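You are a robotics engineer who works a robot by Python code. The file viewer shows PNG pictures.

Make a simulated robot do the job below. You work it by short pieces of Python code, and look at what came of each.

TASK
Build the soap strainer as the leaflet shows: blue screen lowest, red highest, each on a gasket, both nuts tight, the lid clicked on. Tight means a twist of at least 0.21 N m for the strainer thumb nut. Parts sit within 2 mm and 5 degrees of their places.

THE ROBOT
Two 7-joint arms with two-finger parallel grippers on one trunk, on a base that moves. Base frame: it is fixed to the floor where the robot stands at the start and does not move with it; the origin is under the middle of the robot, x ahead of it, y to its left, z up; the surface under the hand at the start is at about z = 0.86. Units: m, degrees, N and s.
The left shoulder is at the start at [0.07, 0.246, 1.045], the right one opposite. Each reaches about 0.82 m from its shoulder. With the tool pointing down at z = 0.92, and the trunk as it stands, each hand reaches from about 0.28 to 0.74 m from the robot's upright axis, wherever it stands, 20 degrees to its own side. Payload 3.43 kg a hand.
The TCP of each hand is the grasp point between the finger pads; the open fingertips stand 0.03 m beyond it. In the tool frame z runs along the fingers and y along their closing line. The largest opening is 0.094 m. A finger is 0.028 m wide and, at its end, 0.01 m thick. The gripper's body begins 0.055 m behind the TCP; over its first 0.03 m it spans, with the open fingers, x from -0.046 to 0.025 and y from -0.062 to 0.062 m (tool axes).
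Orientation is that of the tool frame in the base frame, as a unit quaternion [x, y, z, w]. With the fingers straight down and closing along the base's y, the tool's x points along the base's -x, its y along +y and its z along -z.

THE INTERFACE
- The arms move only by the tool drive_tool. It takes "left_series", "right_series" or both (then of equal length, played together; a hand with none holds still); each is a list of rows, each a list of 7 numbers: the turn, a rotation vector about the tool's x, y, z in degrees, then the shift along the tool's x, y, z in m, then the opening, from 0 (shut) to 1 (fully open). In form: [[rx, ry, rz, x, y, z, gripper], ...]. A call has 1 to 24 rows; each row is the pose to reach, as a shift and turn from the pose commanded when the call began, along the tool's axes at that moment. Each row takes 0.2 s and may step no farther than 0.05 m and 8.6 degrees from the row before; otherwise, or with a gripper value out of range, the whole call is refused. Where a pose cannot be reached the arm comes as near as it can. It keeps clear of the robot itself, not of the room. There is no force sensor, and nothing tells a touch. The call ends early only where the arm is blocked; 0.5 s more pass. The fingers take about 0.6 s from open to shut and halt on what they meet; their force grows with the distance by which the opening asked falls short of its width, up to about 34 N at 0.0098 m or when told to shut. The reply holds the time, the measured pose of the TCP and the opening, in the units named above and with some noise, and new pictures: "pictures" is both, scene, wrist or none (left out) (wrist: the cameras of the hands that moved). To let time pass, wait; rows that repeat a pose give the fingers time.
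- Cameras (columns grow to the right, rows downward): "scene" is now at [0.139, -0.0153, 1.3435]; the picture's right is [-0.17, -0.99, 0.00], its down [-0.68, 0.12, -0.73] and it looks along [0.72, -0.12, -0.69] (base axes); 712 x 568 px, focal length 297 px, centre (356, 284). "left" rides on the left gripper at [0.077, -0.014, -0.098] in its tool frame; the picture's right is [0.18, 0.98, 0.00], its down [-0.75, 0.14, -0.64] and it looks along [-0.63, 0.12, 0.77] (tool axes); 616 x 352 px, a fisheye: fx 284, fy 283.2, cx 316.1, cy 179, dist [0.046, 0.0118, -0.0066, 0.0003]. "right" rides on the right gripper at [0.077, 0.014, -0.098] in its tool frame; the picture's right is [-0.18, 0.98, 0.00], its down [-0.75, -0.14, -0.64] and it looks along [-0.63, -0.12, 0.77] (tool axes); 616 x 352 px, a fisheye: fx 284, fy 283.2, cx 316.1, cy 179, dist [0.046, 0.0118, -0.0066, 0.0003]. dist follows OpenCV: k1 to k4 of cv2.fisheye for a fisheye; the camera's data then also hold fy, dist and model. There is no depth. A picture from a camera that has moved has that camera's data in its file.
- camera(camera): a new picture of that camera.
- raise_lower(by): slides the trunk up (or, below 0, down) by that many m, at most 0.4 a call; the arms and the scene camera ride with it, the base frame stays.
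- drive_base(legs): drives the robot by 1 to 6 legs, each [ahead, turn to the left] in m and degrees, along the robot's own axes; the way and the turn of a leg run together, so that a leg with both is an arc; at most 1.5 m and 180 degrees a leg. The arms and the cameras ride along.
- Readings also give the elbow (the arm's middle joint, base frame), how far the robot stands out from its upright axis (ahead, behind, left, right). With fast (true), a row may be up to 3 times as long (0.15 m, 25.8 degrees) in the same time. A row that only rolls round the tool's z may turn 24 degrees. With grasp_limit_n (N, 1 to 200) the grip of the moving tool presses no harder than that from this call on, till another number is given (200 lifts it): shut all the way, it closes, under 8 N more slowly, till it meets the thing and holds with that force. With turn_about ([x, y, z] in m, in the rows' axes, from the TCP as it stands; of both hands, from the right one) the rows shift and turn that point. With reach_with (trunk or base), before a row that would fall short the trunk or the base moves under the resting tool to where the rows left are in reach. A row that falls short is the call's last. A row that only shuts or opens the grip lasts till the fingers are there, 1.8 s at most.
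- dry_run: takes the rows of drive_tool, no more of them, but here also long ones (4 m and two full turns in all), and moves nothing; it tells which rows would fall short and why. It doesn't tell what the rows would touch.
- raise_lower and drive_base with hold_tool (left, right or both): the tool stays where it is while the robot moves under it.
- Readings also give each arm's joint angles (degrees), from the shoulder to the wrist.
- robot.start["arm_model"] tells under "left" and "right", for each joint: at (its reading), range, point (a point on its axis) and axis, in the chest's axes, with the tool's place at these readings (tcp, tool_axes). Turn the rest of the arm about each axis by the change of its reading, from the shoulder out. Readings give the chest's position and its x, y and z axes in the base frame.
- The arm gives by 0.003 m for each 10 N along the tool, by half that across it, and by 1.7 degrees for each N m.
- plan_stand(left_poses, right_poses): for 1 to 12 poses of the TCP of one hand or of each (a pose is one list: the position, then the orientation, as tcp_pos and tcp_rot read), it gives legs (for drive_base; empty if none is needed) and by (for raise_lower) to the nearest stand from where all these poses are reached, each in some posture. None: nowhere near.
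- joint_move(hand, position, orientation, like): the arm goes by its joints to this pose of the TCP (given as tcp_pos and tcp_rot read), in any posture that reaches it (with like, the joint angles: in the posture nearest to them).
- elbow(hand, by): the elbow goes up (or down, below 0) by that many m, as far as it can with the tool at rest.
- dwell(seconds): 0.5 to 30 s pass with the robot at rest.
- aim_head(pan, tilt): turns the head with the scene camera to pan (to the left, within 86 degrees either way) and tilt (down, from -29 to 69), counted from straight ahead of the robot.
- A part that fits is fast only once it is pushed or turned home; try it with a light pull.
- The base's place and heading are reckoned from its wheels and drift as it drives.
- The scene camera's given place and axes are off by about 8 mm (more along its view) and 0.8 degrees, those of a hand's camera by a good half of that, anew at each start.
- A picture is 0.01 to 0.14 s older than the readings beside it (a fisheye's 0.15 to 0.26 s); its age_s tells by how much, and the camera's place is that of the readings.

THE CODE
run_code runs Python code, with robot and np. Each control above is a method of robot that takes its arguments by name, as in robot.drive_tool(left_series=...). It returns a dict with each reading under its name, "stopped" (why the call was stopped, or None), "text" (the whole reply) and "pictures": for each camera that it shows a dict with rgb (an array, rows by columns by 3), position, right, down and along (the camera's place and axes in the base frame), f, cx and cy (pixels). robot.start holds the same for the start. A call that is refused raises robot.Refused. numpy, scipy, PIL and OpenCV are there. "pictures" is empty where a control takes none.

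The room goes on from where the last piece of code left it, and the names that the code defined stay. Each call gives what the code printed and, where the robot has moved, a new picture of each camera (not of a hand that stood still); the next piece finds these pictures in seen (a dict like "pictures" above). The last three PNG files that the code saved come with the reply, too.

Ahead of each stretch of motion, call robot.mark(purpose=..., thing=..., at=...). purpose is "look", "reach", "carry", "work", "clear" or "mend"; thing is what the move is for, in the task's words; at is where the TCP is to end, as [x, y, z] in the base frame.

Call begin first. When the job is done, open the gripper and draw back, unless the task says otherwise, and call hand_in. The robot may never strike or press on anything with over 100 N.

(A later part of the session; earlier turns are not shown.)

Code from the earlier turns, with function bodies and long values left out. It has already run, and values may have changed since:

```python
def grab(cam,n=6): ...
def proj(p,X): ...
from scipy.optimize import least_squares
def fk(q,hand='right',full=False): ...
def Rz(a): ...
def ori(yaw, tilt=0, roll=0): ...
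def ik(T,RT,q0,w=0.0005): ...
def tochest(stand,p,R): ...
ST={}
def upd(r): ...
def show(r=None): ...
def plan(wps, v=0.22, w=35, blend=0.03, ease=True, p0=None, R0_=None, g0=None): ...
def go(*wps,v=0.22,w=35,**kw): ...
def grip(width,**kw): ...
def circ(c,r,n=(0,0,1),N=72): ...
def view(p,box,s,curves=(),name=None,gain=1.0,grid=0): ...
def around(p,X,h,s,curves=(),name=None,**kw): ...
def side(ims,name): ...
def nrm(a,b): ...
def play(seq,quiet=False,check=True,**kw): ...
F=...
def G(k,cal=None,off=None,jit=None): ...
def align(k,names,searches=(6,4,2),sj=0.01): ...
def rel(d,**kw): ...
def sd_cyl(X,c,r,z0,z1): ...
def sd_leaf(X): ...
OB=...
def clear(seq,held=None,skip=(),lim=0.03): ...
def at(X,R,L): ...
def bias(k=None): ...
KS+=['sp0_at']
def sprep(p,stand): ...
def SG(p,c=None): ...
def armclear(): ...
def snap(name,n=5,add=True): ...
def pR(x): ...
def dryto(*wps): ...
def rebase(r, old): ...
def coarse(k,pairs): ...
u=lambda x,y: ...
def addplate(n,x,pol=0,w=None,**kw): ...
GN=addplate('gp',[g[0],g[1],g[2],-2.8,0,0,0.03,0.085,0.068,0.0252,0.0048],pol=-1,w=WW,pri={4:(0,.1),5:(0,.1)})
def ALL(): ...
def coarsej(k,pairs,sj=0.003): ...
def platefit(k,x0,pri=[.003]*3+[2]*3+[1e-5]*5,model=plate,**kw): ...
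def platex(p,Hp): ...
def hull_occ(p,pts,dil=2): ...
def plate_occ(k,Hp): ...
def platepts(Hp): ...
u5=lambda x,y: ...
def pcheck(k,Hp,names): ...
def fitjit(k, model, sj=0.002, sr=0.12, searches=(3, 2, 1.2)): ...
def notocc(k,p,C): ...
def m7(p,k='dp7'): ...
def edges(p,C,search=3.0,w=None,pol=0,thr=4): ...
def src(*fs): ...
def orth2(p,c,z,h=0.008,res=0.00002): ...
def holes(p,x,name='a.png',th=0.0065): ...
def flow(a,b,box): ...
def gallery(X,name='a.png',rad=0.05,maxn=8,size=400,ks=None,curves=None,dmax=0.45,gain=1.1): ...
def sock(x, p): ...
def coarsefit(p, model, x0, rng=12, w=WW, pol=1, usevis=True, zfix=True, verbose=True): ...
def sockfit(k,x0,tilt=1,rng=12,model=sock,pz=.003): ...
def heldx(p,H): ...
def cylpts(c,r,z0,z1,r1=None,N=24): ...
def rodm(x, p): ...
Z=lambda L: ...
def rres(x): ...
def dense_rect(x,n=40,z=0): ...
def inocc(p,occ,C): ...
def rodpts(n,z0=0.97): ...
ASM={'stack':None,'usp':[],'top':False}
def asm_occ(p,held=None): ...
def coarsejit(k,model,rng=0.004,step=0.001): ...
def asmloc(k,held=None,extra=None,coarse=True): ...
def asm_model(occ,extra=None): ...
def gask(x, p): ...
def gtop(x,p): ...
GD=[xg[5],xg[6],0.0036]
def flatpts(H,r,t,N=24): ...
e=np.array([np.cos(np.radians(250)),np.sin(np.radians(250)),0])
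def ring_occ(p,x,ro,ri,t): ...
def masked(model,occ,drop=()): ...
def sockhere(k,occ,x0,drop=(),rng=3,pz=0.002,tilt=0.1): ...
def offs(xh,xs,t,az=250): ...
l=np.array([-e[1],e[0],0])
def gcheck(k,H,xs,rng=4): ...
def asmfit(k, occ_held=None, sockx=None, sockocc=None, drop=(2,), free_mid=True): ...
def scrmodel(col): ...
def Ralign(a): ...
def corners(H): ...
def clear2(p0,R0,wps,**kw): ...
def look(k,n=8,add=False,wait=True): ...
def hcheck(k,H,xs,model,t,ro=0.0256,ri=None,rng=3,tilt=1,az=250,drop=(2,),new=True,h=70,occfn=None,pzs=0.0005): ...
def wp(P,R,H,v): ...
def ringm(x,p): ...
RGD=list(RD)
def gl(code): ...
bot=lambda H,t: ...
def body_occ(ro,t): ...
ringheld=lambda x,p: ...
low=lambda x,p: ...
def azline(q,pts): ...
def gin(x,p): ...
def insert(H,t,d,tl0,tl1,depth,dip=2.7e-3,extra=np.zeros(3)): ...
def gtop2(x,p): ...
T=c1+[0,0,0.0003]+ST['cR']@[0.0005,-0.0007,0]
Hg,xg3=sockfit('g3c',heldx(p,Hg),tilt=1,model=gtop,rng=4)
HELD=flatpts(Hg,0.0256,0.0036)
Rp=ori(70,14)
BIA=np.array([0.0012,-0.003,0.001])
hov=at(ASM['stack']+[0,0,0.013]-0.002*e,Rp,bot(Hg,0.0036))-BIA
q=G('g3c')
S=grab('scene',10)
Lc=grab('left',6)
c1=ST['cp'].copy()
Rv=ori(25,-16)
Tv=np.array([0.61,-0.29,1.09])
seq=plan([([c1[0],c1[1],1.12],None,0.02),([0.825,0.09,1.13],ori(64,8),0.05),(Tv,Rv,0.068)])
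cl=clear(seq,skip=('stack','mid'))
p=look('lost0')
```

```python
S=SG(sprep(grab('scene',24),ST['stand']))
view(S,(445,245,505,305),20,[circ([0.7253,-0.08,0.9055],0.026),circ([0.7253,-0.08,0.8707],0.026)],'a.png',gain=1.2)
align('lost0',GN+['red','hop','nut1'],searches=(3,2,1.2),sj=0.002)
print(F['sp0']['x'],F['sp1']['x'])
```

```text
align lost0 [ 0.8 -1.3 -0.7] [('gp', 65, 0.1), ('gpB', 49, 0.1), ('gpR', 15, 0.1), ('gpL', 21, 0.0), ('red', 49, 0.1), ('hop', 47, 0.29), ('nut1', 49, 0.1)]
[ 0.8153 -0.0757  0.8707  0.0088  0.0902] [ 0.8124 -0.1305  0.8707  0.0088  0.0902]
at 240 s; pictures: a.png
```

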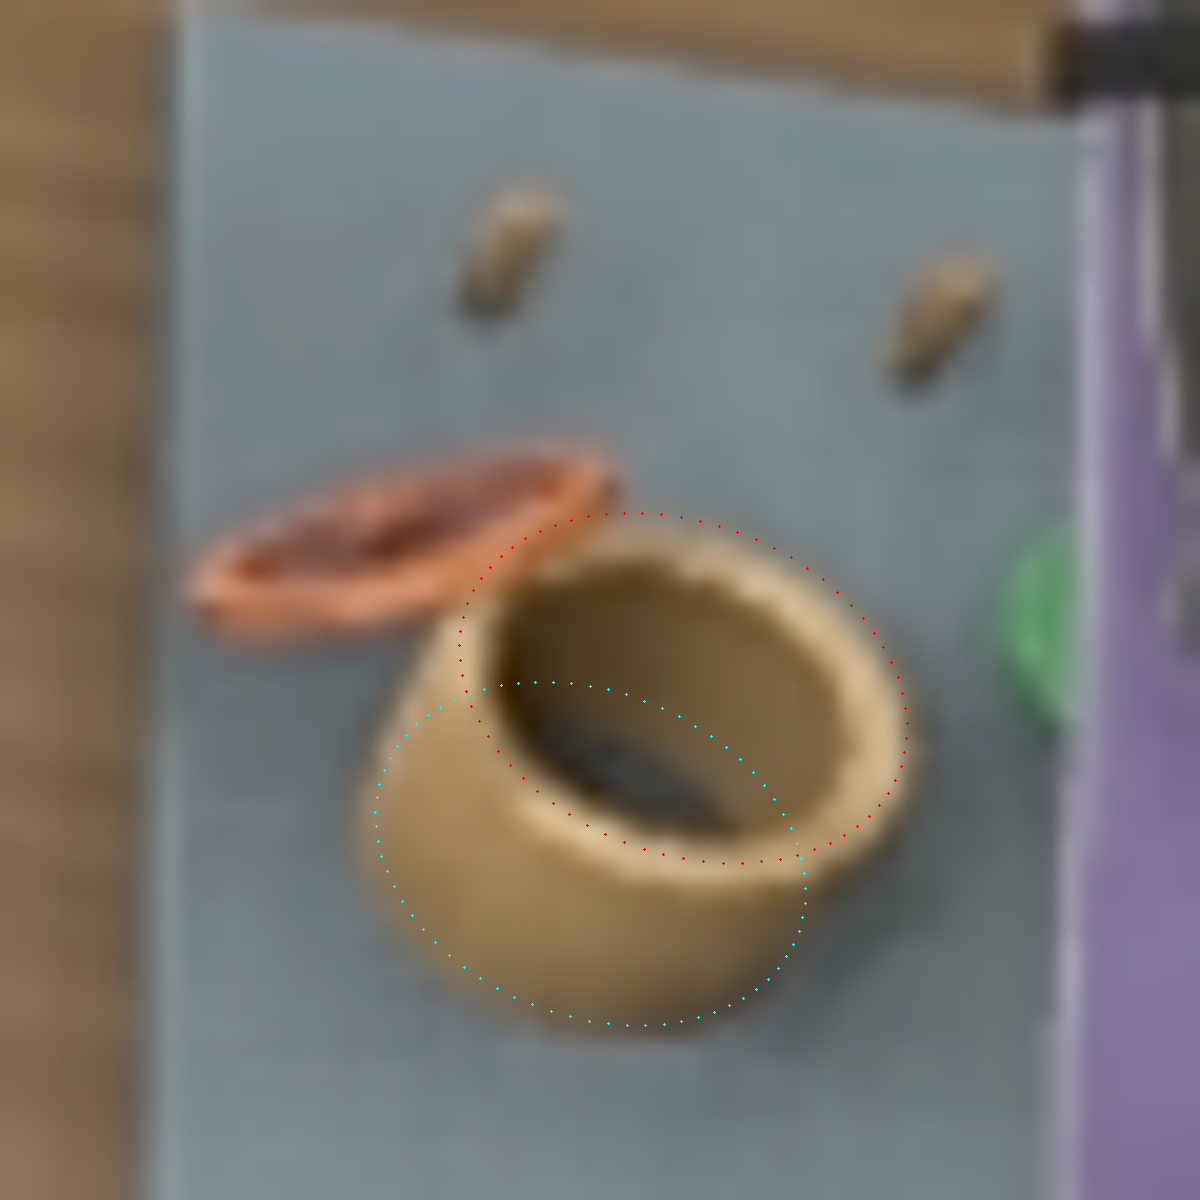

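```python
Zs=lambda L:(np.array(L,float)+0.5)/20-0.5+[445,245]
pts=Zs([(215,590),(290,615),(400,595),(500,555),(590,490),(560,468),(440,490),(320,530)])
off=np.array(proj(S,np.array([0.7253,-0.08,0.9055])))-Zs([(678,705)])[0]; print(off)
pts=pts+off
def lean(z):
    az,tl,r_,s_=z; a_=np.array([np.cos(az),np.sin(az),0]); n=a_*np.sin(tl)+np.array([0,0,np.cos(tl)])
    c=np.array([0.7253,-0.08,0.8707+0.0256*np.sin(tl)+0.0018*np.cos(tl)])+a_*r_+np.array([-a_[1],a_[0],0])*s_; return c,n
def lres(z):
    c,n=lean(z); U=proj(S,circ(c,0.0233,n,200)); return np.r_[[np.linalg.norm(U-p_,axis=1).min() for p_ in pts],z[3]/0.004]
best=min((least_squares(lres,[np.radians(a0),np.radians(t0),0.04,0],x_scale=[.1,.1,.003,.003]) for a0 in(20,45,70) for t0 in(35,50,65)),key=lambda s:s.cost)
print(np.degrees(best.x[:2]),best.x[2:],best.fun.round(2)); cg,ng=lean(best.x); print(cg,ng)
view(S,(445,245,505,305),16,[circ(cg,0.0233,ng),circ([0.7253,-0.08,0.9055],0.026)],'a.png',gain=1.2)
```

```text
[ 0.2181 -1.0271]
[38.4394 49.0755] [0.0416 0.0005] [0.18 0.14 0.12 0.08 0.05 0.1  0.18 0.13 0.13]
[ 0.7575 -0.0537  0.8912] [0.5918 0.4697 0.6551]
at 240 s; pictures: a.png
```

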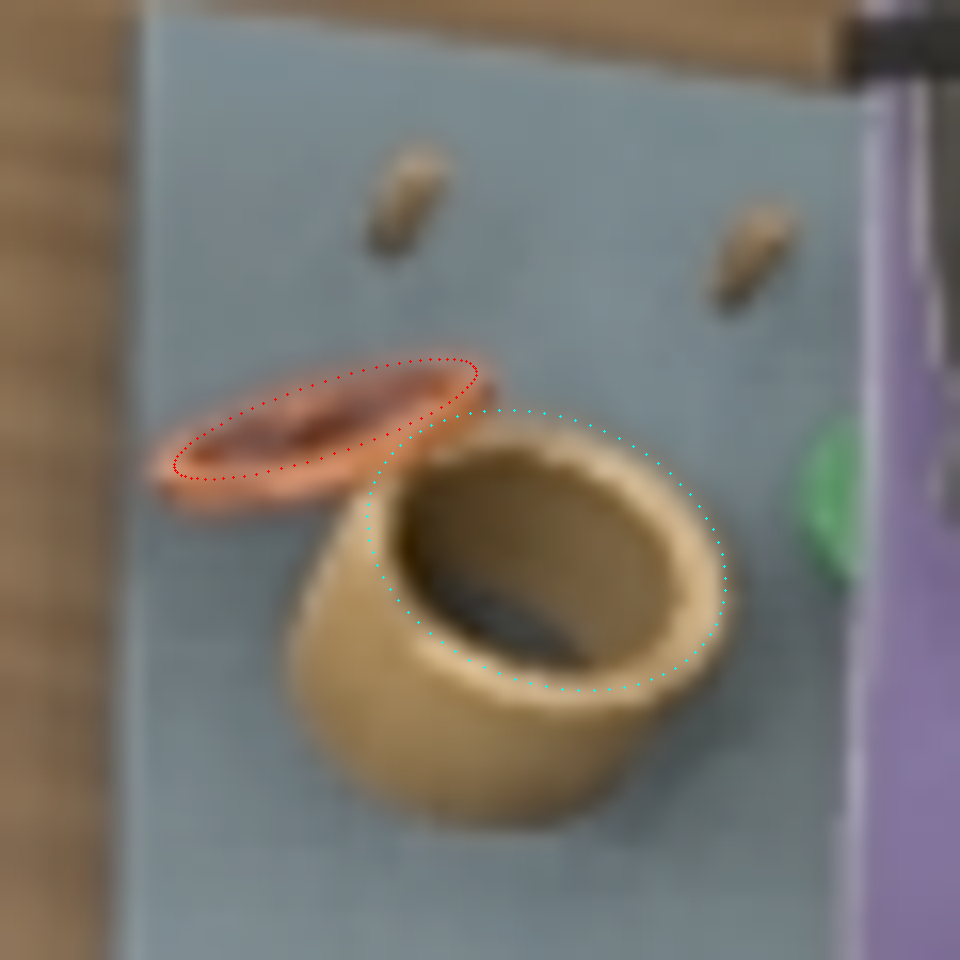

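```python
OB['pegs']=lambda X:np.minimum(sd_cyl(X,F['sp0']['x'],0.004,.86,0.892),sd_cyl(X,F['sp1']['x'],0.004,.86,0.892))
Rg=ori(38,-44); Tg=at(cg,Rg,[0.004,0,0.027]); hov=Tg-Rg[:,2]*0.04-np.array([-0.001,-0.002,0.001])
seq=plan([([0.72,-0.13,1.06],ori(34,-30),0.072),(hov+[0.0,-0.005,0.04],Rg,0.072,0.18),(hov,None,None,0.12)])
cl=clear(seq,lim=0.05); assert all(c_[0]>=8 for c_ in cl)
clear2(hov,Rg,[(Tg,Rg,0.064)],lim=0.04)
dryto(*[(s_[0],s_[1]) for s_ in seq[::2]],(Tg,Rg))
robot.mark(purpose='mend',thing='gasket',at=Tg.tolist())
play(seq); armclear()
p=look('g4a')
view(p,(0,0,616,352),2.5,[circ(cg,0.0256,ng),circ([0.7253,-0.08,0.9055],0.026)],'a.png',gain=1.3)
```

```text
rows 13 clearances mm [(15, 'pegs', 'fingers', 12), (19, 'wallB', 'wrist', 12), (36, 'mat', 'fingers', 12), (36, 'rodR', 'wrist', 12), (48, 'holder', 'fingers', 12)]
rows 3 clearances mm [(4, 'pegs', 'fingers', 2), (9, 'mat', 'fingers', 2), (18, 'holder', 'fingers', 2), (21, 'wallB', 'wrist', 0), (37, 'rodR', 'wrist', 0)]
every row is in reach
t 243.0 stopped None tcp [ 0.7971 -0.0229  0.9372] err mm [-0.4 -1.6  1.6] deg [-0.06 -0.22 -0.32] open 0.0721 q [99.3, 4.4, -52.3, 67.6, 62.2, -106.6, -12.0] elbow [0.6137, 0.1257, 1.2315] chest z 1.2032
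forearm axis to leaflet mm 76 to lamp 246 q6 -106.6
g4a tcp [ 0.7972 -0.0228  0.9372] vs cmd mm [-0.3 -1.5  1.5] [-0.06 -0.41 -0.43]
at 244 s; pictures: scene, right, a.png
```

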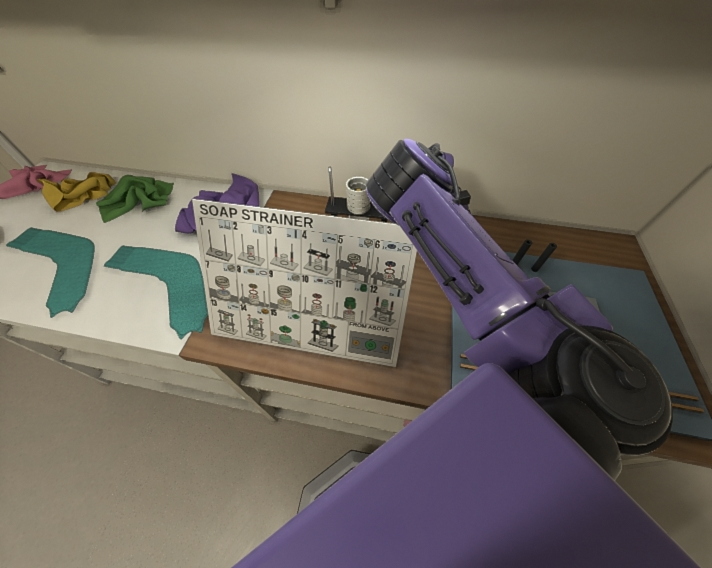

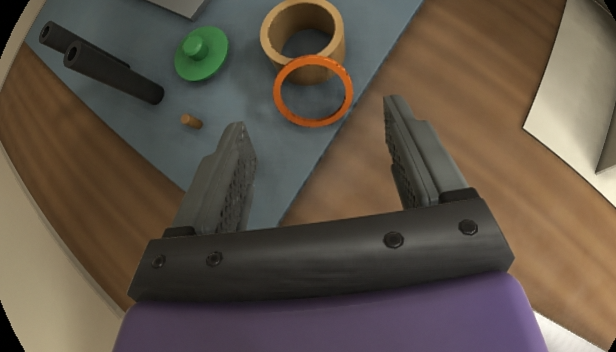

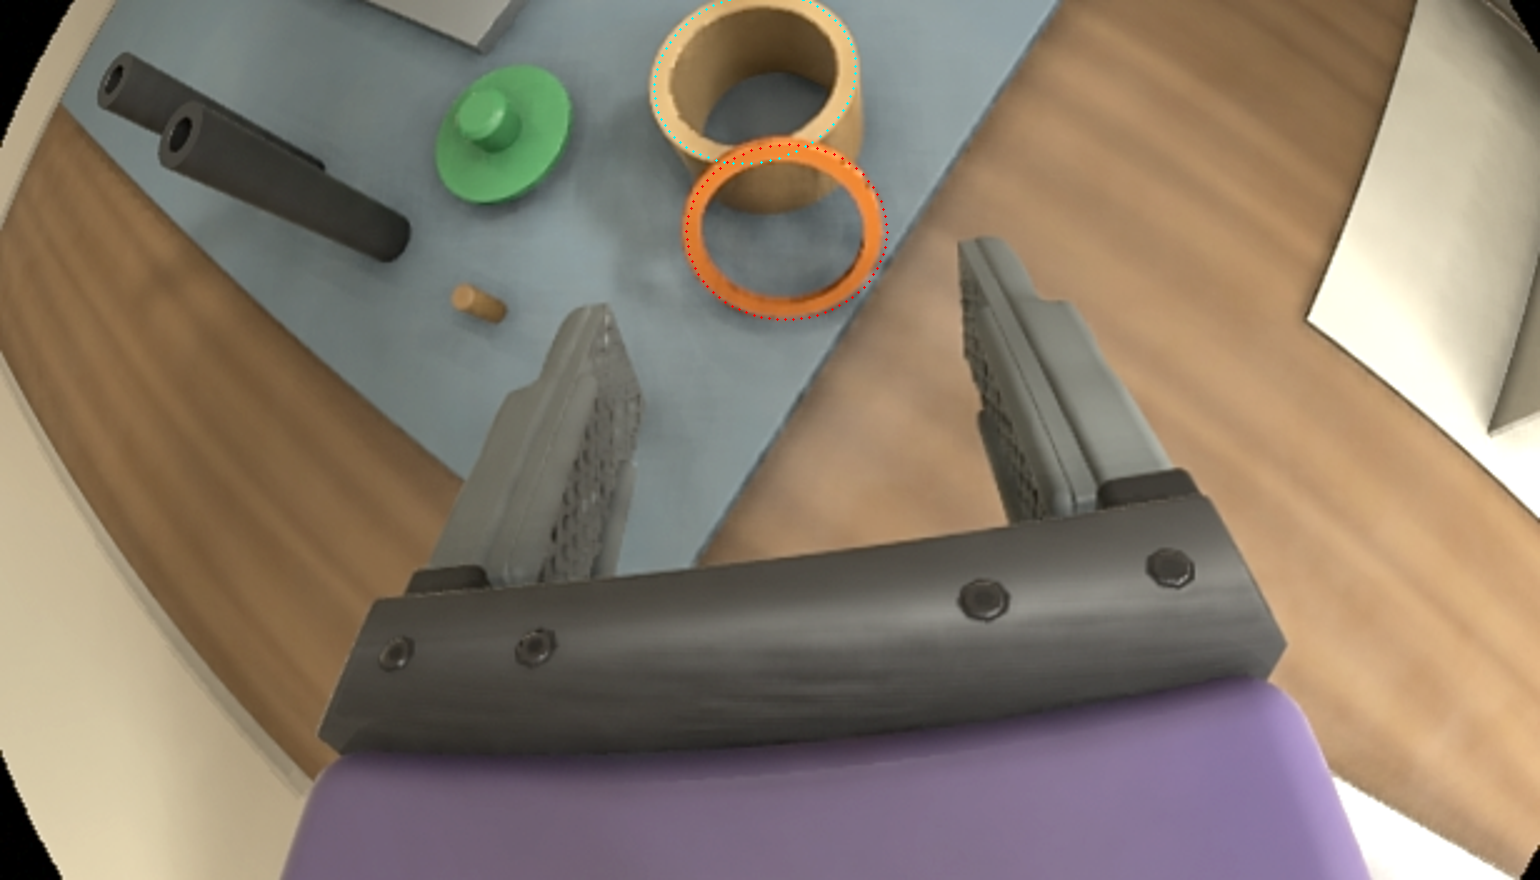

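```python
align('g4a',['sp2','sp2b','sp2t','lid','gp'],searches=(3,2,1.2),sj=0.002); p=G('g4a')
x0=np.r_[cg+ng*0.0018,np.degrees(np.arctan(ng[:2]/ng[2])),GD[:2]]
Hx,xg=sockfit('g4a',x0,tilt=4,model=gtop2,rng=4,pz=0.002); n_=nrm(xg[3],xg[4]); print('azimuth',np.degrees(np.arctan2(n_[1],n_[0])),'tilt',np.degrees(np.arccos(n_[2])),'lowest z',(circ(xg[:3]-n_*0.0036,0.0256,n_)[:,2].min()),bias('g4a'))
around(p,xg[:3],60,7,[c[m] for c,m,_ in gtop(xg,p) if m.sum()>1],'a.png')
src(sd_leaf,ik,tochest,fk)
```

```text
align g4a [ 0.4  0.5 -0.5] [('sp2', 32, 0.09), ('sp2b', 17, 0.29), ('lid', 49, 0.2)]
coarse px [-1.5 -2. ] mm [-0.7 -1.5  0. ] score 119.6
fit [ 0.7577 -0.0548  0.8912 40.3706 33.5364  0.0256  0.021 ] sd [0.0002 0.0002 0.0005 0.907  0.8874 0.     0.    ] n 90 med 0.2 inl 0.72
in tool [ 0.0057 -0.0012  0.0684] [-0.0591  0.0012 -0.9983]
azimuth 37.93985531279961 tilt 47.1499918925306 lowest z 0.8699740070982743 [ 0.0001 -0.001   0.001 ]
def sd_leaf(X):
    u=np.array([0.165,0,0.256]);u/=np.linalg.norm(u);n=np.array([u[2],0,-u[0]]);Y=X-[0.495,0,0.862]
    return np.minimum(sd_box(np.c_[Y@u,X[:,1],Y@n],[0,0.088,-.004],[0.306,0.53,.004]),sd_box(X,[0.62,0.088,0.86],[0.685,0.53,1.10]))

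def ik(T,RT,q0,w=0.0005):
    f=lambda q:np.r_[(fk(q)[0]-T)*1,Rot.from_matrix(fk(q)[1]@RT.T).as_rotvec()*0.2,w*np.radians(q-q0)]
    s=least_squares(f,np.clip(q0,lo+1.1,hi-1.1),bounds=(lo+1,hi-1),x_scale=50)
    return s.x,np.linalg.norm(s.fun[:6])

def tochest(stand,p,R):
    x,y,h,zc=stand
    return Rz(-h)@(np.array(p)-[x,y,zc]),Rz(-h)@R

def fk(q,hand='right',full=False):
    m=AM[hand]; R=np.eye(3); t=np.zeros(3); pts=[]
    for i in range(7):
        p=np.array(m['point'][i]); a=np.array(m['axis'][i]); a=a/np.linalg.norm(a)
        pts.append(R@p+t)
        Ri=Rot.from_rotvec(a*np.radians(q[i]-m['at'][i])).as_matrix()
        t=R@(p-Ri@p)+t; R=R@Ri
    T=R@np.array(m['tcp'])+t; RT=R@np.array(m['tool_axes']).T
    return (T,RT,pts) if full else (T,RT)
at 244 s; pictures: a.png
```

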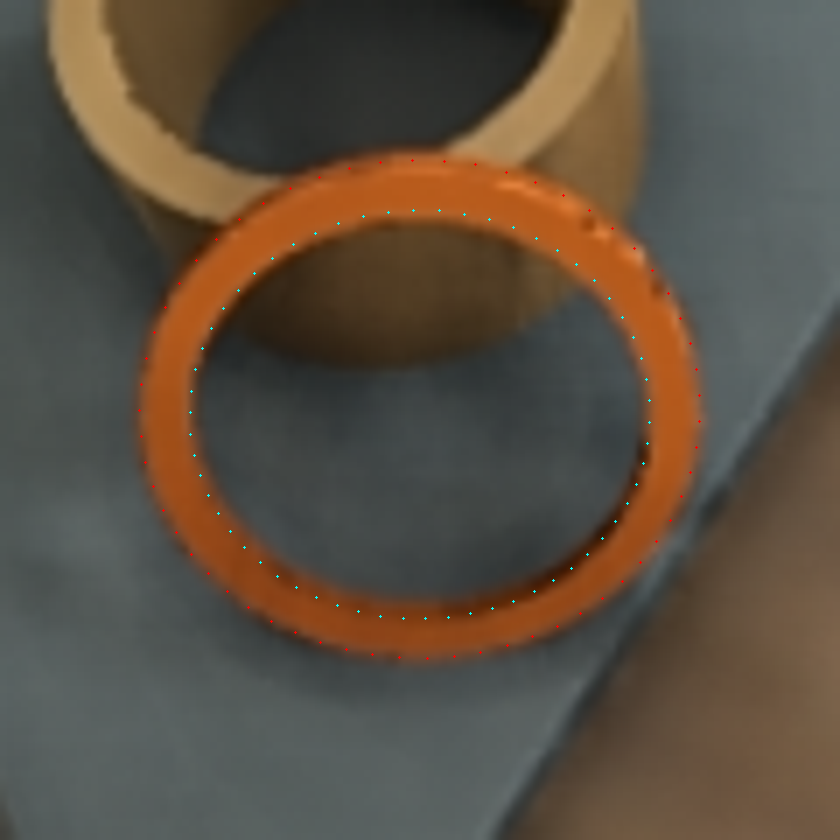

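```python
def gsil(x,p):
    n=nrm(x[3],x[4]); c=np.array(x[:3]); out=[]
    for r,outer in((x[5],True),(x[6],False)):
        T=circ(c,r,n,60); f=np.sum((p['position']-T)*(T-c),1)>0; low=f if outer else ~f
        C=T-n*0.0038*low[:,None]; ch=low!=np.roll(low,1); ch[0]=False
        out.append((C,~(ch|np.roll(ch,-1)),dict(w=[1,-0.8,-0.5],pol=-1 if outer else 1,thr=6)))
    return out
Hx,xg=sockfit('g4a',xg,tilt=4,model=gsil,rng=2,pz=0.002); n_=nrm(xg[3],xg[4]); print('azimuth',np.degrees(np.arctan2(n_[1],n_[0])),'tilt',np.degrees(np.arccos(n_[2])),'lowest z',(circ(xg[:3]-n_*0.0038,0.0256,n_)[:,2].min()))
around(p,xg[:3],60,7,[c[m] for c,m,_ in gsil(xg,p) if m.sum()>1],'a.png')
stand=(0.1514,0.100,42.7,1.204)
def armat(T,R,q0=None):
    q,err=ik(*tochest(stand,T,R),np.array(ST['r']['right_joint angles']) if q0 is None else q0); P=np.array(fk(q,full=True)[2])@Rz(stand[2]).T+[stand[0],stand[1],stand[3]]
    X=np.r_[np.linspace(P[1],P[3],30),np.linspace(P[3],P[4],10),np.linspace(P[4],P[5],30)]; print(q.round(1),round(err,4),'elbow',P[3],'leaflet axis clearance',round(sd_leaf(X).min()*1000)); return q
armat(ST['cp'],ST['cR']); Tg=at(xg[:3],Rg,[0.006,0,0.026])-bias('g4a'); armat(Tg,Rg)
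```

```text
coarse px [0. 1.] mm [0.6 0.3 0. ] score 113.0
fit [ 0.7584 -0.0545  0.8914 42.4884 34.0123  0.0256  0.021 ] sd [0.0002 0.0002 0.0005 0.6077 0.7285 0.     0.    ] n 114 med 0.21 inl 0.94
in tool [ 0.0053 -0.0014  0.0678] [-0.0857 -0.019  -0.9961]
azimuth 36.38044720281356 tilt 48.68565068693895 lowest z 0.869656962833604
[  98.7    4.8  -52.    66.2   62.3 -107.3  -11.4] 0.0 elbow [0.6122 0.1255 1.2296] leaflet axis clearance 83
[ 96.3   3.3 -52.   71.9  61.7 -99.6 -17.3] 0.0 elbow [0.6087 0.1322 1.2174] leaflet axis clearance 63
at 244 s; pictures: a.png
```

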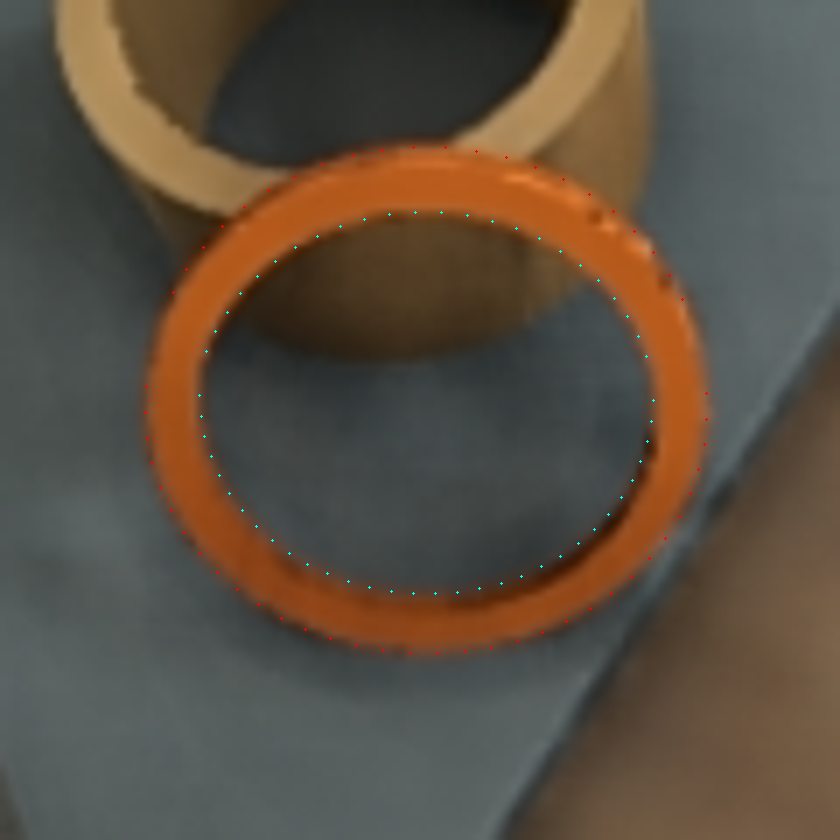

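```python
r=robot.elbow(hand='right',by=0.05); upd(r); show(r); armclear(); armat(Tg,Rg)
p=look('g4b'); align('g4b',['sp2','sp2b','sp2t','lid'],searches=(3,2,1.2),sj=0.002)
Hx,xg=sockfit('g4b',xg,tilt=1,model=gsil,rng=3,pz=0.001); print(bias('g4b'))
```

```text
t 244.6 stopped None tcp [ 0.7975 -0.0231  0.9373] err mm [ 0.  -1.8  1.7] deg [-0.1  -0.23 -0.42] open 0.0721 q [111.3, 18.0, -29.9, 67.5, 32.2, -101.1, 0.7] elbow [0.6336, 0.0692, 1.2779] chest z 1.2033
forearm axis to leaflet mm 112 to lamp 204 q6 -101.1
[109.2  18.2 -29.7  71.9  29.5 -93.2  -3.5] 0.0 elbow [0.6344 0.0687 1.269 ] leaflet axis clearance 107
g4b tcp [ 0.7972 -0.023   0.9372] vs cmd mm [-0.3 -1.7  1.6] [-0.07 -0.41 -0.43]
align g4b [ 0.6  0.6 -0.5] [('sp2', 32, 0.01), ('sp2b', 17, 0.19), ('lid', 49, 0.21)]
coarse px [0. 0.] mm [-0. -0.  0.] score 112.9
fit [ 0.7586 -0.0545  0.8915 42.62   33.9486  0.0256  0.021 ] sd [0.0001 0.0002 0.0004 0.4994 0.582  0.     0.    ] n 114 med 0.2 inl 0.91
in tool [ 0.0054 -0.0013  0.0678] [-0.0871 -0.0205 -0.996 ]
[ 0.0004 -0.0011  0.0011]
at 245 s; pictures: scene
```

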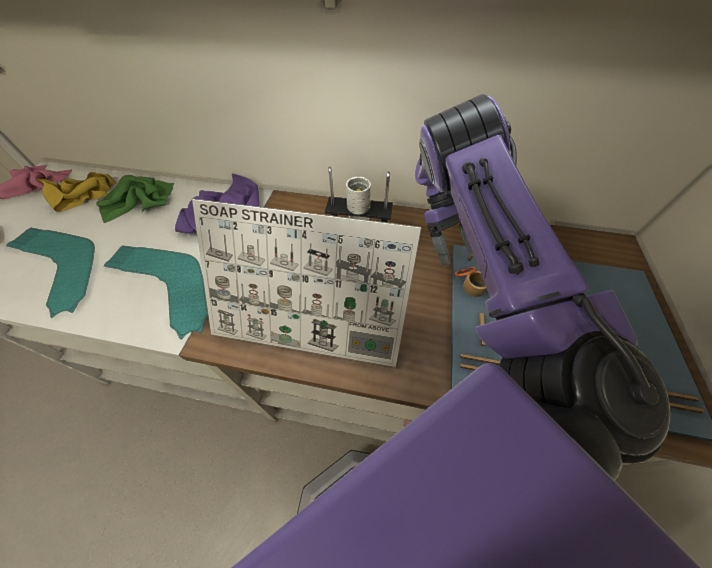

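```python
Rg=ori(37.5,-44); Tg=at(xg[:3],Rg,[0.0055,0,0.0255])-bias('g4b')
seq=plan([(Tg-Rg[:,2]*0.02,Rg,0.062,0.06),(Tg,Rg,0.062,0.04)]); cl=clear(seq,lim=0.02); assert all(c_[0]>=3 for c_ in cl)
play(seq)
p=look('g4c'); align('g4c',['sp2','sp2b','sp2t','lid'],searches=(3,2,1.2),sj=0.002)
Hg,xg2=sockfit('g4c',xg,tilt=1,model=gsil,rng=3,pz=0.001); p=G('g4c')
around(p,xg2[:3],90,5,[c[m] for c,m,_ in gsil(xg2,p) if m.sum()>1],'a.png',gain=1.1)
```

```text
rows 7 clearances mm [(3, 'pegs', 'fingers', 5), (6, 'mat', 'fingers', 6), (18, 'holder', 'fingers', 6), (20, 'wallB', 'wrist', 0)]
t 247.4 stopped None tcp [ 0.7767 -0.0431  0.9054] err mm [ 1.3 -2.9  0.5] deg [ 0.04 -0.38 -0.35] open 0.0618 q [109.9, 18.4, -30.0, 72.7, 29.6, -92.8, -3.3] elbow [0.6361, 0.0668, 1.2731] chest z 1.2034
g4c tcp [ 0.7761 -0.0421  0.9064] vs cmd mm [ 0.7 -1.8  1.5] [ 0.05 -0.22 -0.47]
align g4c [ 0.2  0.1 -0.4] [('sp2', 30, 0.09), ('sp2b', 18, 0.24), ('lid', 48, 0.25)]
coarse px [0.5 0. ] mm [-0.1  0.2  0. ] score 111.4
fit [ 0.7585 -0.0543  0.8917 42.6647 34.0962  0.0256  0.021 ] sd [0.0001 0.0001 0.0003 0.386  0.4476 0.     0.    ] n 114 med 0.21 inl 0.86
in tool [0.0058 0.0009 0.0253] [-0.0886 -0.0117 -0.996 ]
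at 248 s; pictures: scene, right, a.png
```

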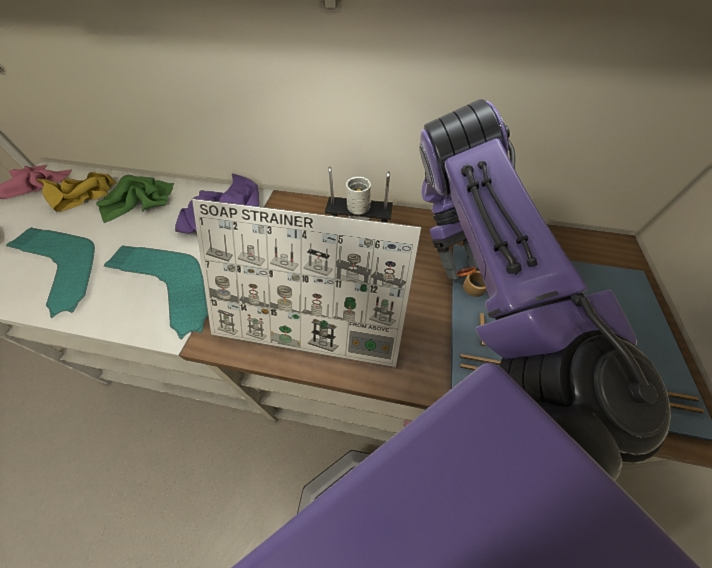

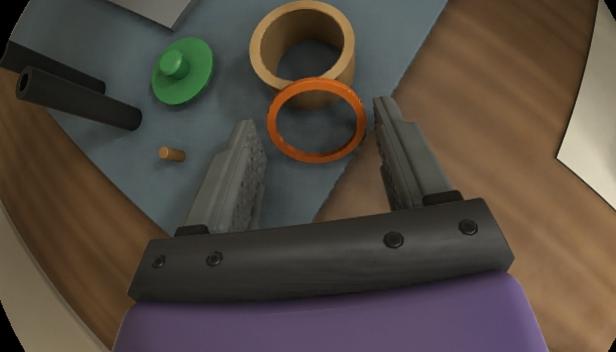

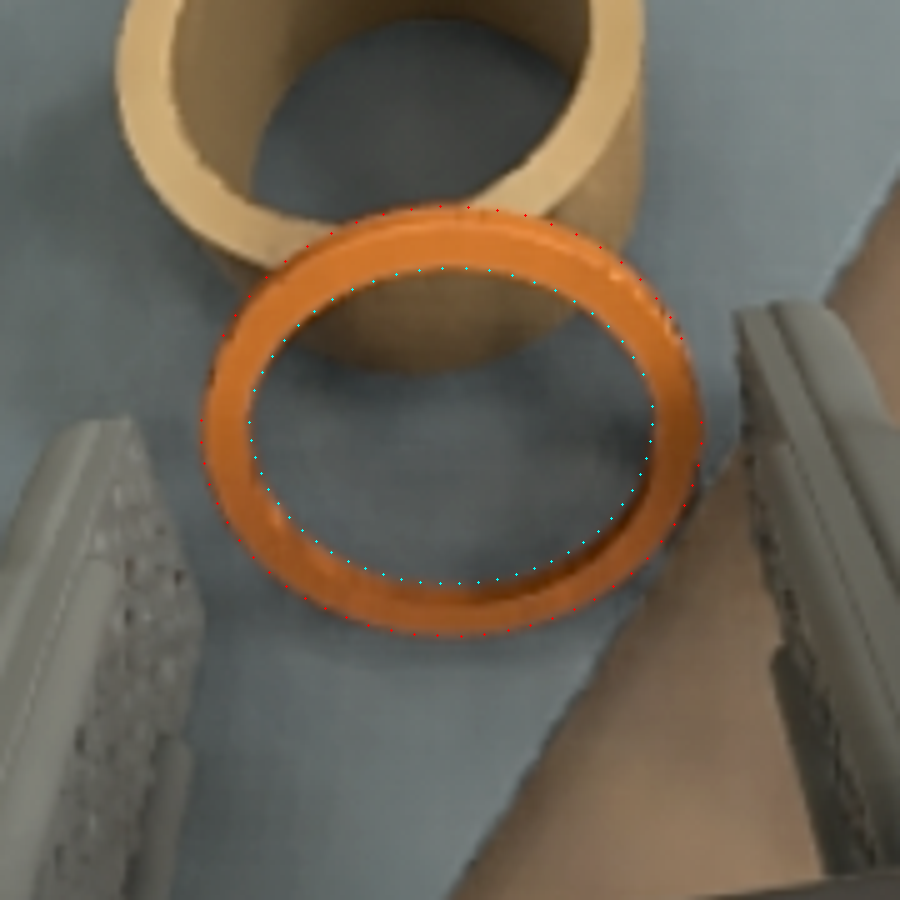

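```python
c1=ST['cp'].copy(); T=c1+ST['cR']@[0,0.0009,0]
play([(T,ST['cR'],0.057/0.094),(T,ST['cR'],0.0)],grasp_limit_n=15); print(ST['o'])
go((T+[0.004,0.003,0.03],None,None,0.06))
p=look('g4d'); Hg['c'][1]=-0.0002
Hg,xg3=sockfit('g4d',heldx(p,Hg),tilt=2,model=gsil,rng=3,pz=0.002)
around(p,xg3[:3],90,5,[c[m] for c,m,_ in gsil(xg3,p) if m.sum()>1],'a.png',gain=1.1)
```

```text
t 249.1 stopped None tcp [ 0.7755 -0.0417  0.9062] err mm [ 0.7 -2.2  1.3] deg [-0.   -0.06 -0.54] open 0.0497 q [109.9, 18.3, -29.9, 72.8, 29.6, -92.8, -3.2] elbow [0.6363, 0.0676, 1.2713] chest z 1.2034
0.0497
t 250.6 stopped None tcp [ 0.7782 -0.0396  0.9361] err mm [-0.6 -3.1  1.2] deg [-0.   -0.06 -0.54] open 0.0497 q [114.3, 17.3, -31.4, 74.8, 29.7, -95.7, -2.4] elbow [0.628, 0.0681, 1.2919] chest z 1.2034
g4d tcp [ 0.778  -0.0386  0.9362] vs cmd mm [-0.8 -2.1  1.3] [ 0.12 -0.17 -0.37]
coarse px [-0.5  0. ] mm [ 0.1 -0.2  0. ] score 100.8
fit [ 0.761  -0.0519  0.9227 42.7784 34.1202  0.0256  0.021 ] sd [0.0001 0.0001 0.0005 0.4905 0.5476 0.     0.    ] n 102 med 0.28 inl 0.8
in tool [ 0.0062 -0.0003  0.0247] [-0.0881 -0.0114 -0.996 ]
at 251 s; pictures: scene, right, a.png
```

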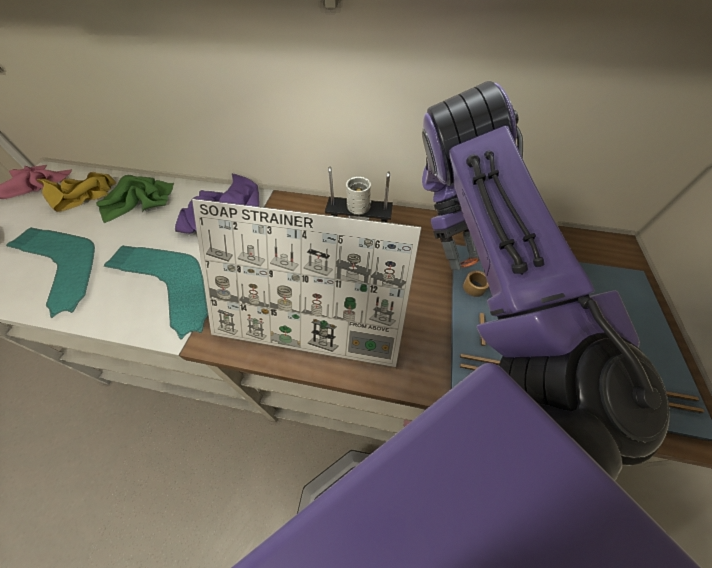

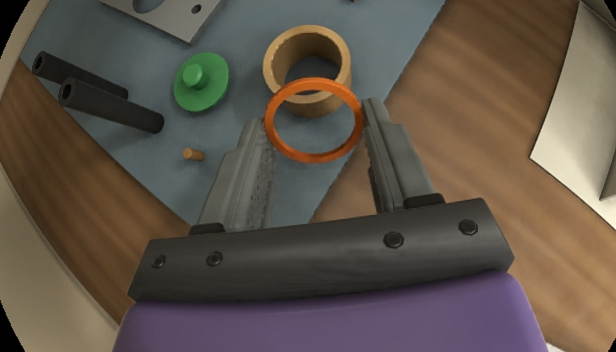

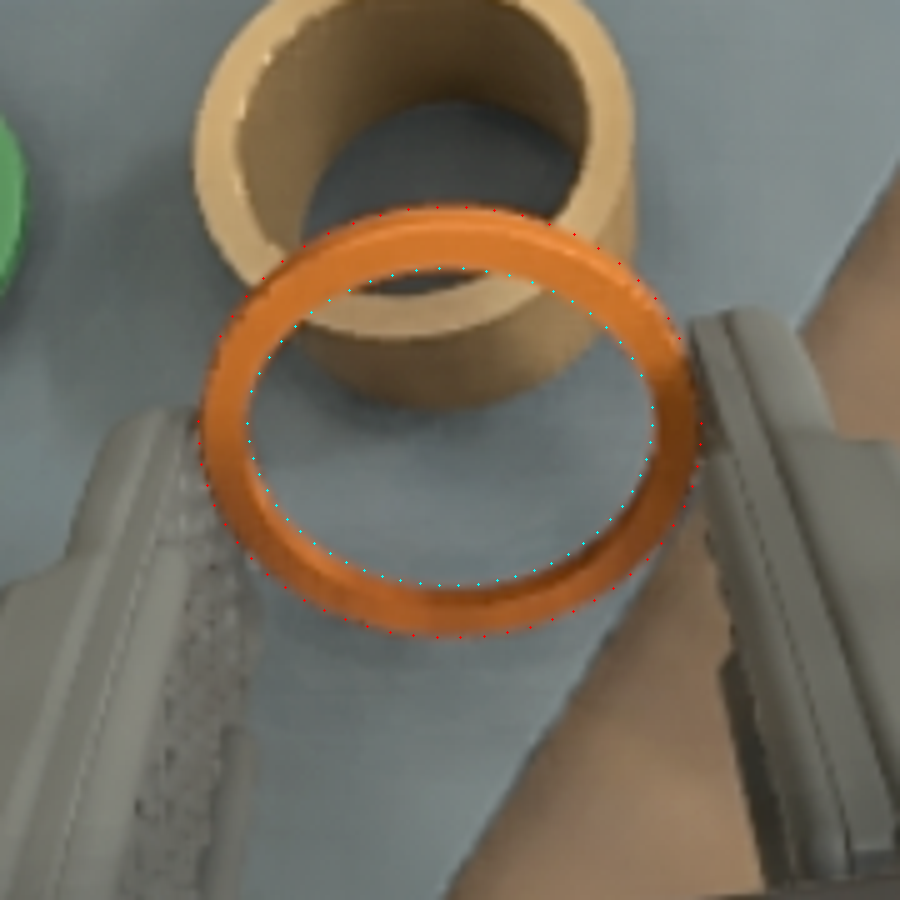

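```python
Hg['c']=np.array([0.0059,-0.0002,0.0255]); HELD=flatpts(Hg,0.0256,0.0036); Rp=ori(70,15); BIA=np.array([0.0016,-0.0028,0.001])
ASM['stack']=np.array([0.8709,0.2297,1.0384])
hov=at(ASM['stack']+[0,0,0.014]-0.002*e,Rp,bot(Hg,0.0036))-BIA
robot.mark(purpose='carry',thing='gasket',at=(hov+[0,0,-0.01]).tolist())
seq=plan([([0.785,-0.02,1.04],ori(50,-16),None),([0.81,0.08,1.125],ori(64,6),None),([0.84,0.18,1.135],Rp,None),([hov[0],hov[1],1.125],None,None,0.18),(hov+[0,0,0.02],None,None,0.13),(hov,None,None,0.1)])
cl=clear(seq,held=HELD,skip=('mat',)); assert all(c_[0]>=8 or c_[1] in('stack',) for c_ in cl)
play(seq); assert ST['o']>0.047
Hg2,xs2,d=hcheck('g4e',Hg,np.r_[ASM['stack'],0,0,RGD[:5]],gtop,0.0036,ri=0.021,drop=(2,3),pzs=0.001)
```

```text
rows 16 clearances mm [(9, 'stack', 'held', 15), (10, 'stack', 'fingers', 15), (25, 'pegs', 'fingers', 0), (26, 'rodR', 'fingers', 11), (27, 'rodR', 'held', 11), (28, 'holder', 'fingers', 0), (29, 'holder', 'held', 0)]
t 254.6 stopped None tcp [0.8713 0.2306 1.0831] err mm [ 2.  -2.4  2. ] deg [-0.12  0.07 -0.37] open 0.0497 q [138.7, 13.9, -11.9, 74.5, 26.9, -61.2, -34.4] elbow [0.5721, 0.0505, 1.3961] chest z 1.2054
g4e tcp [0.8713 0.2314 1.0829] vs cmd mm [ 2.  -1.6  1.8] [-0.12  0.13 -0.27]
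bias [ 1.9 -2.7  1.5] held [ 0.0059 -0.0004  0.0253] [-0.0886 -0.0156 -0.9959] socket [0.8706 0.2296 1.0387] off axis [-0.4  0.3]
held bottom minus socket top mm: xyz [ 1.3  1.9 14.3] lead -2.3 side 0.6
at 255 s; pictures: scene, right, a.png
```

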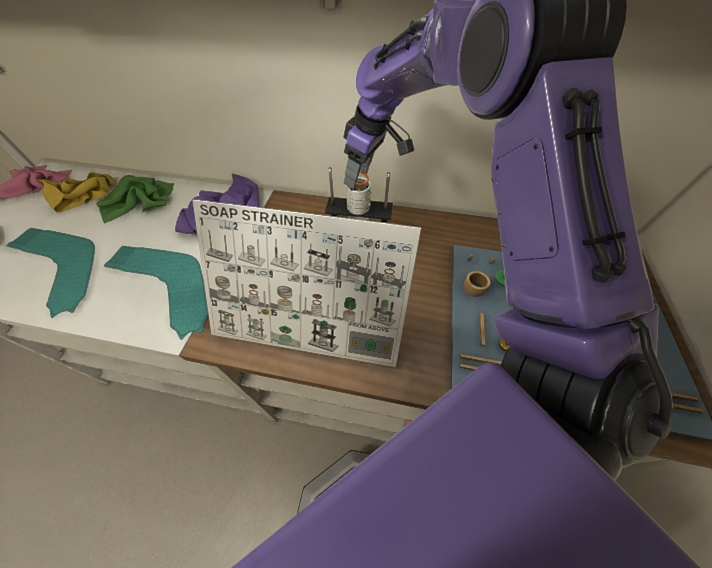

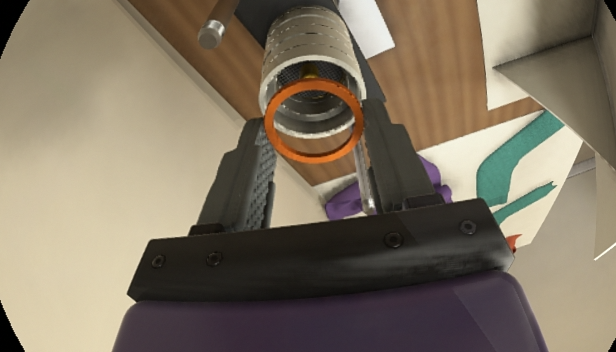

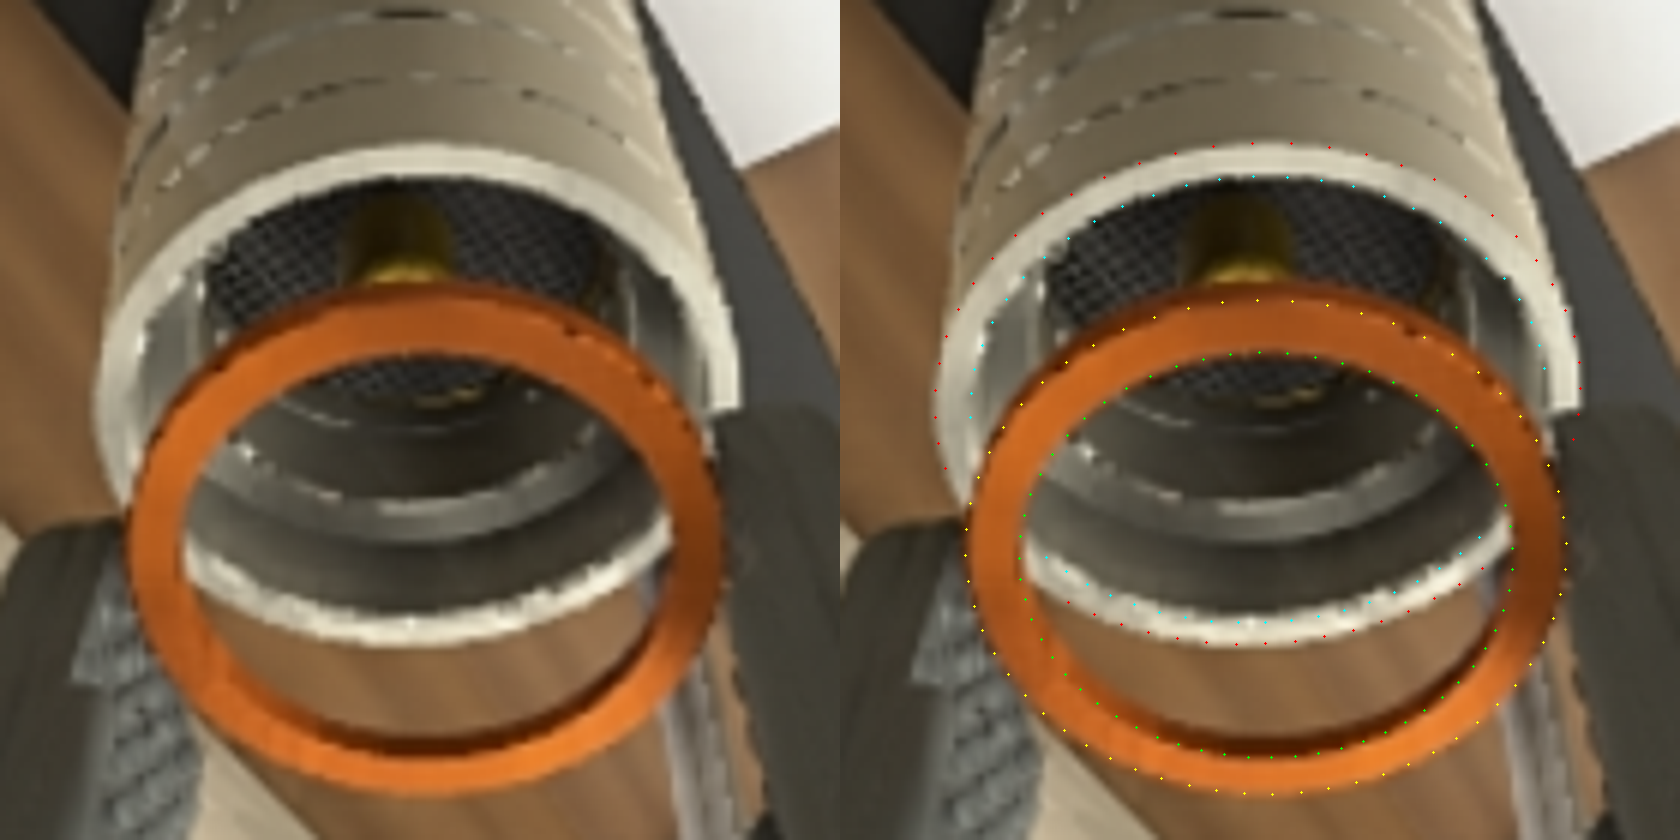

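```python
c1=ST['cp'].copy(); dl=np.r_[-d[:2],0]
go((c1+dl-0.001*e+[0,0,-0.0075],None,None,0.03),(c1+dl+0.0002*e+[0,0,-0.0097],None,None,0.012))
Hg3,xs3,d=hcheck('g4f',Hg2,xs2,gtop,0.0036,ri=0.021,drop=(2,3),rng=2)
```

```text
t 256.2 stopped None tcp [0.869  0.2283 1.0739] err mm [ 1.1 -2.6  2.5] deg [-0.23  0.02 -0.45] open 0.0497 q [138.4, 14.1, -11.9, 75.8, 26.4, -59.4, -35.4] elbow [0.5744, 0.0492, 1.393] chest z 1.2054
g4f tcp [0.8687 0.2286 1.0732] vs cmd mm [ 0.7 -2.3  1.8] [-0.21  0.12 -0.37]
bias [ 1.3 -3.1  1.8] held [ 0.006  -0.0003  0.0253] [-0.087  -0.015  -0.9961] socket [0.8707 0.2296 1.0388] off axis [-0.4  0.3]
held bottom minus socket top mm: xyz [-0.7 -0.5  4.8] lead 0.7 side -0.5
at 257 s; pictures: scene, right, a.png
```

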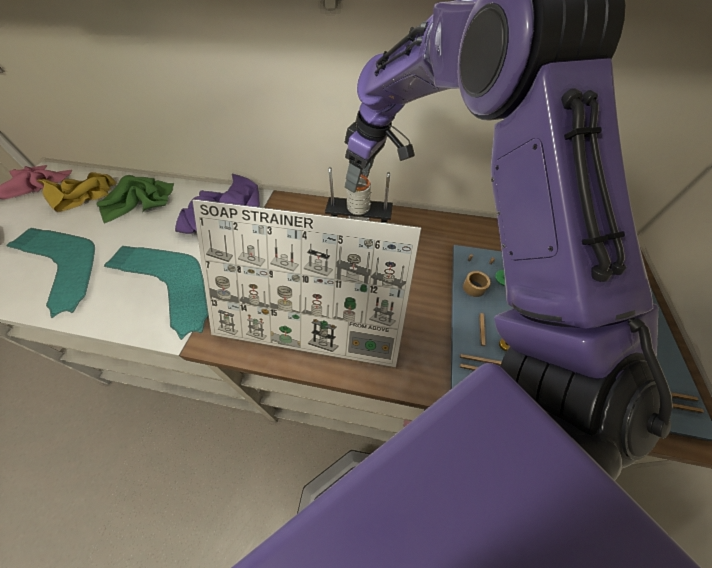

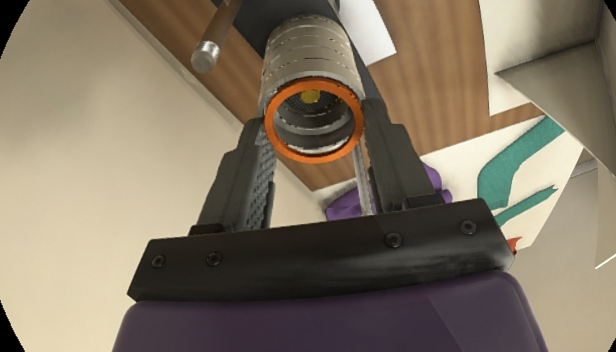

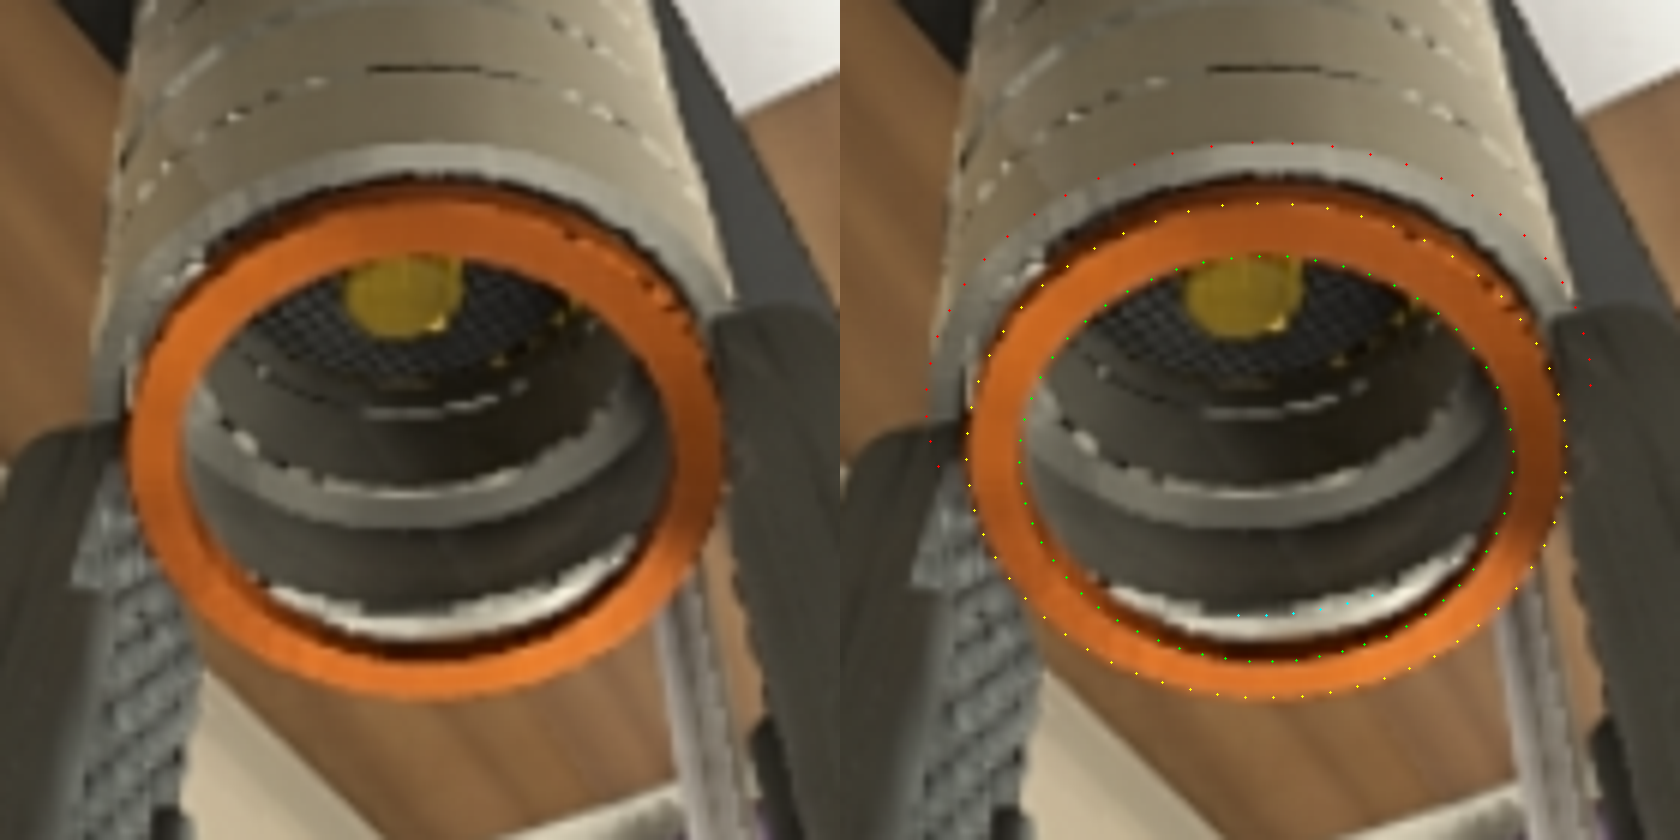

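```python
robot.mark(purpose='carry',thing='third gasket',at=list(ST['p']-0.0004*e+0.0005*l+[0,0,-0.0004]))
rel(-0.0004*e+0.0005*l+np.array([0,0,-0.0004]))
robot.mark(purpose='clear',thing='third gasket',at=list(ST['p']))
grip(0.058)
p=look('g4g')
side([around(p,xs3[:3],80,840/160,[],gain=1.0)],'a.png')
```

```text
t 257.3 stopped None tcp [0.868  0.2284 1.0722] err mm [-0.6 -2.7  1.2] deg [-0.22 -0.01 -0.23] open 0.0497 q [138.3, 14.1, -11.9, 75.7, 26.4, -59.3, -35.5] elbow [0.5748, 0.0474, 1.3954] chest z 1.2054
t 257.9 stopped None tcp [0.8684 0.2281 1.0718] err mm [-0.2 -3.   0.8] deg [ 0.23  0.19 -0.44] open 0.0578 q [138.4, 14.5, -11.8, 75.9, 26.5, -59.0, -35.9] elbow [0.5789, 0.0472, 1.3944] chest z 1.2054
g4g tcp [0.8683 0.2289 1.0715] vs cmd mm [-0.2 -2.2  0.5] [ 0.42  0.3  -0.33]
at 258 s; pictures: scene, right, a.png
```

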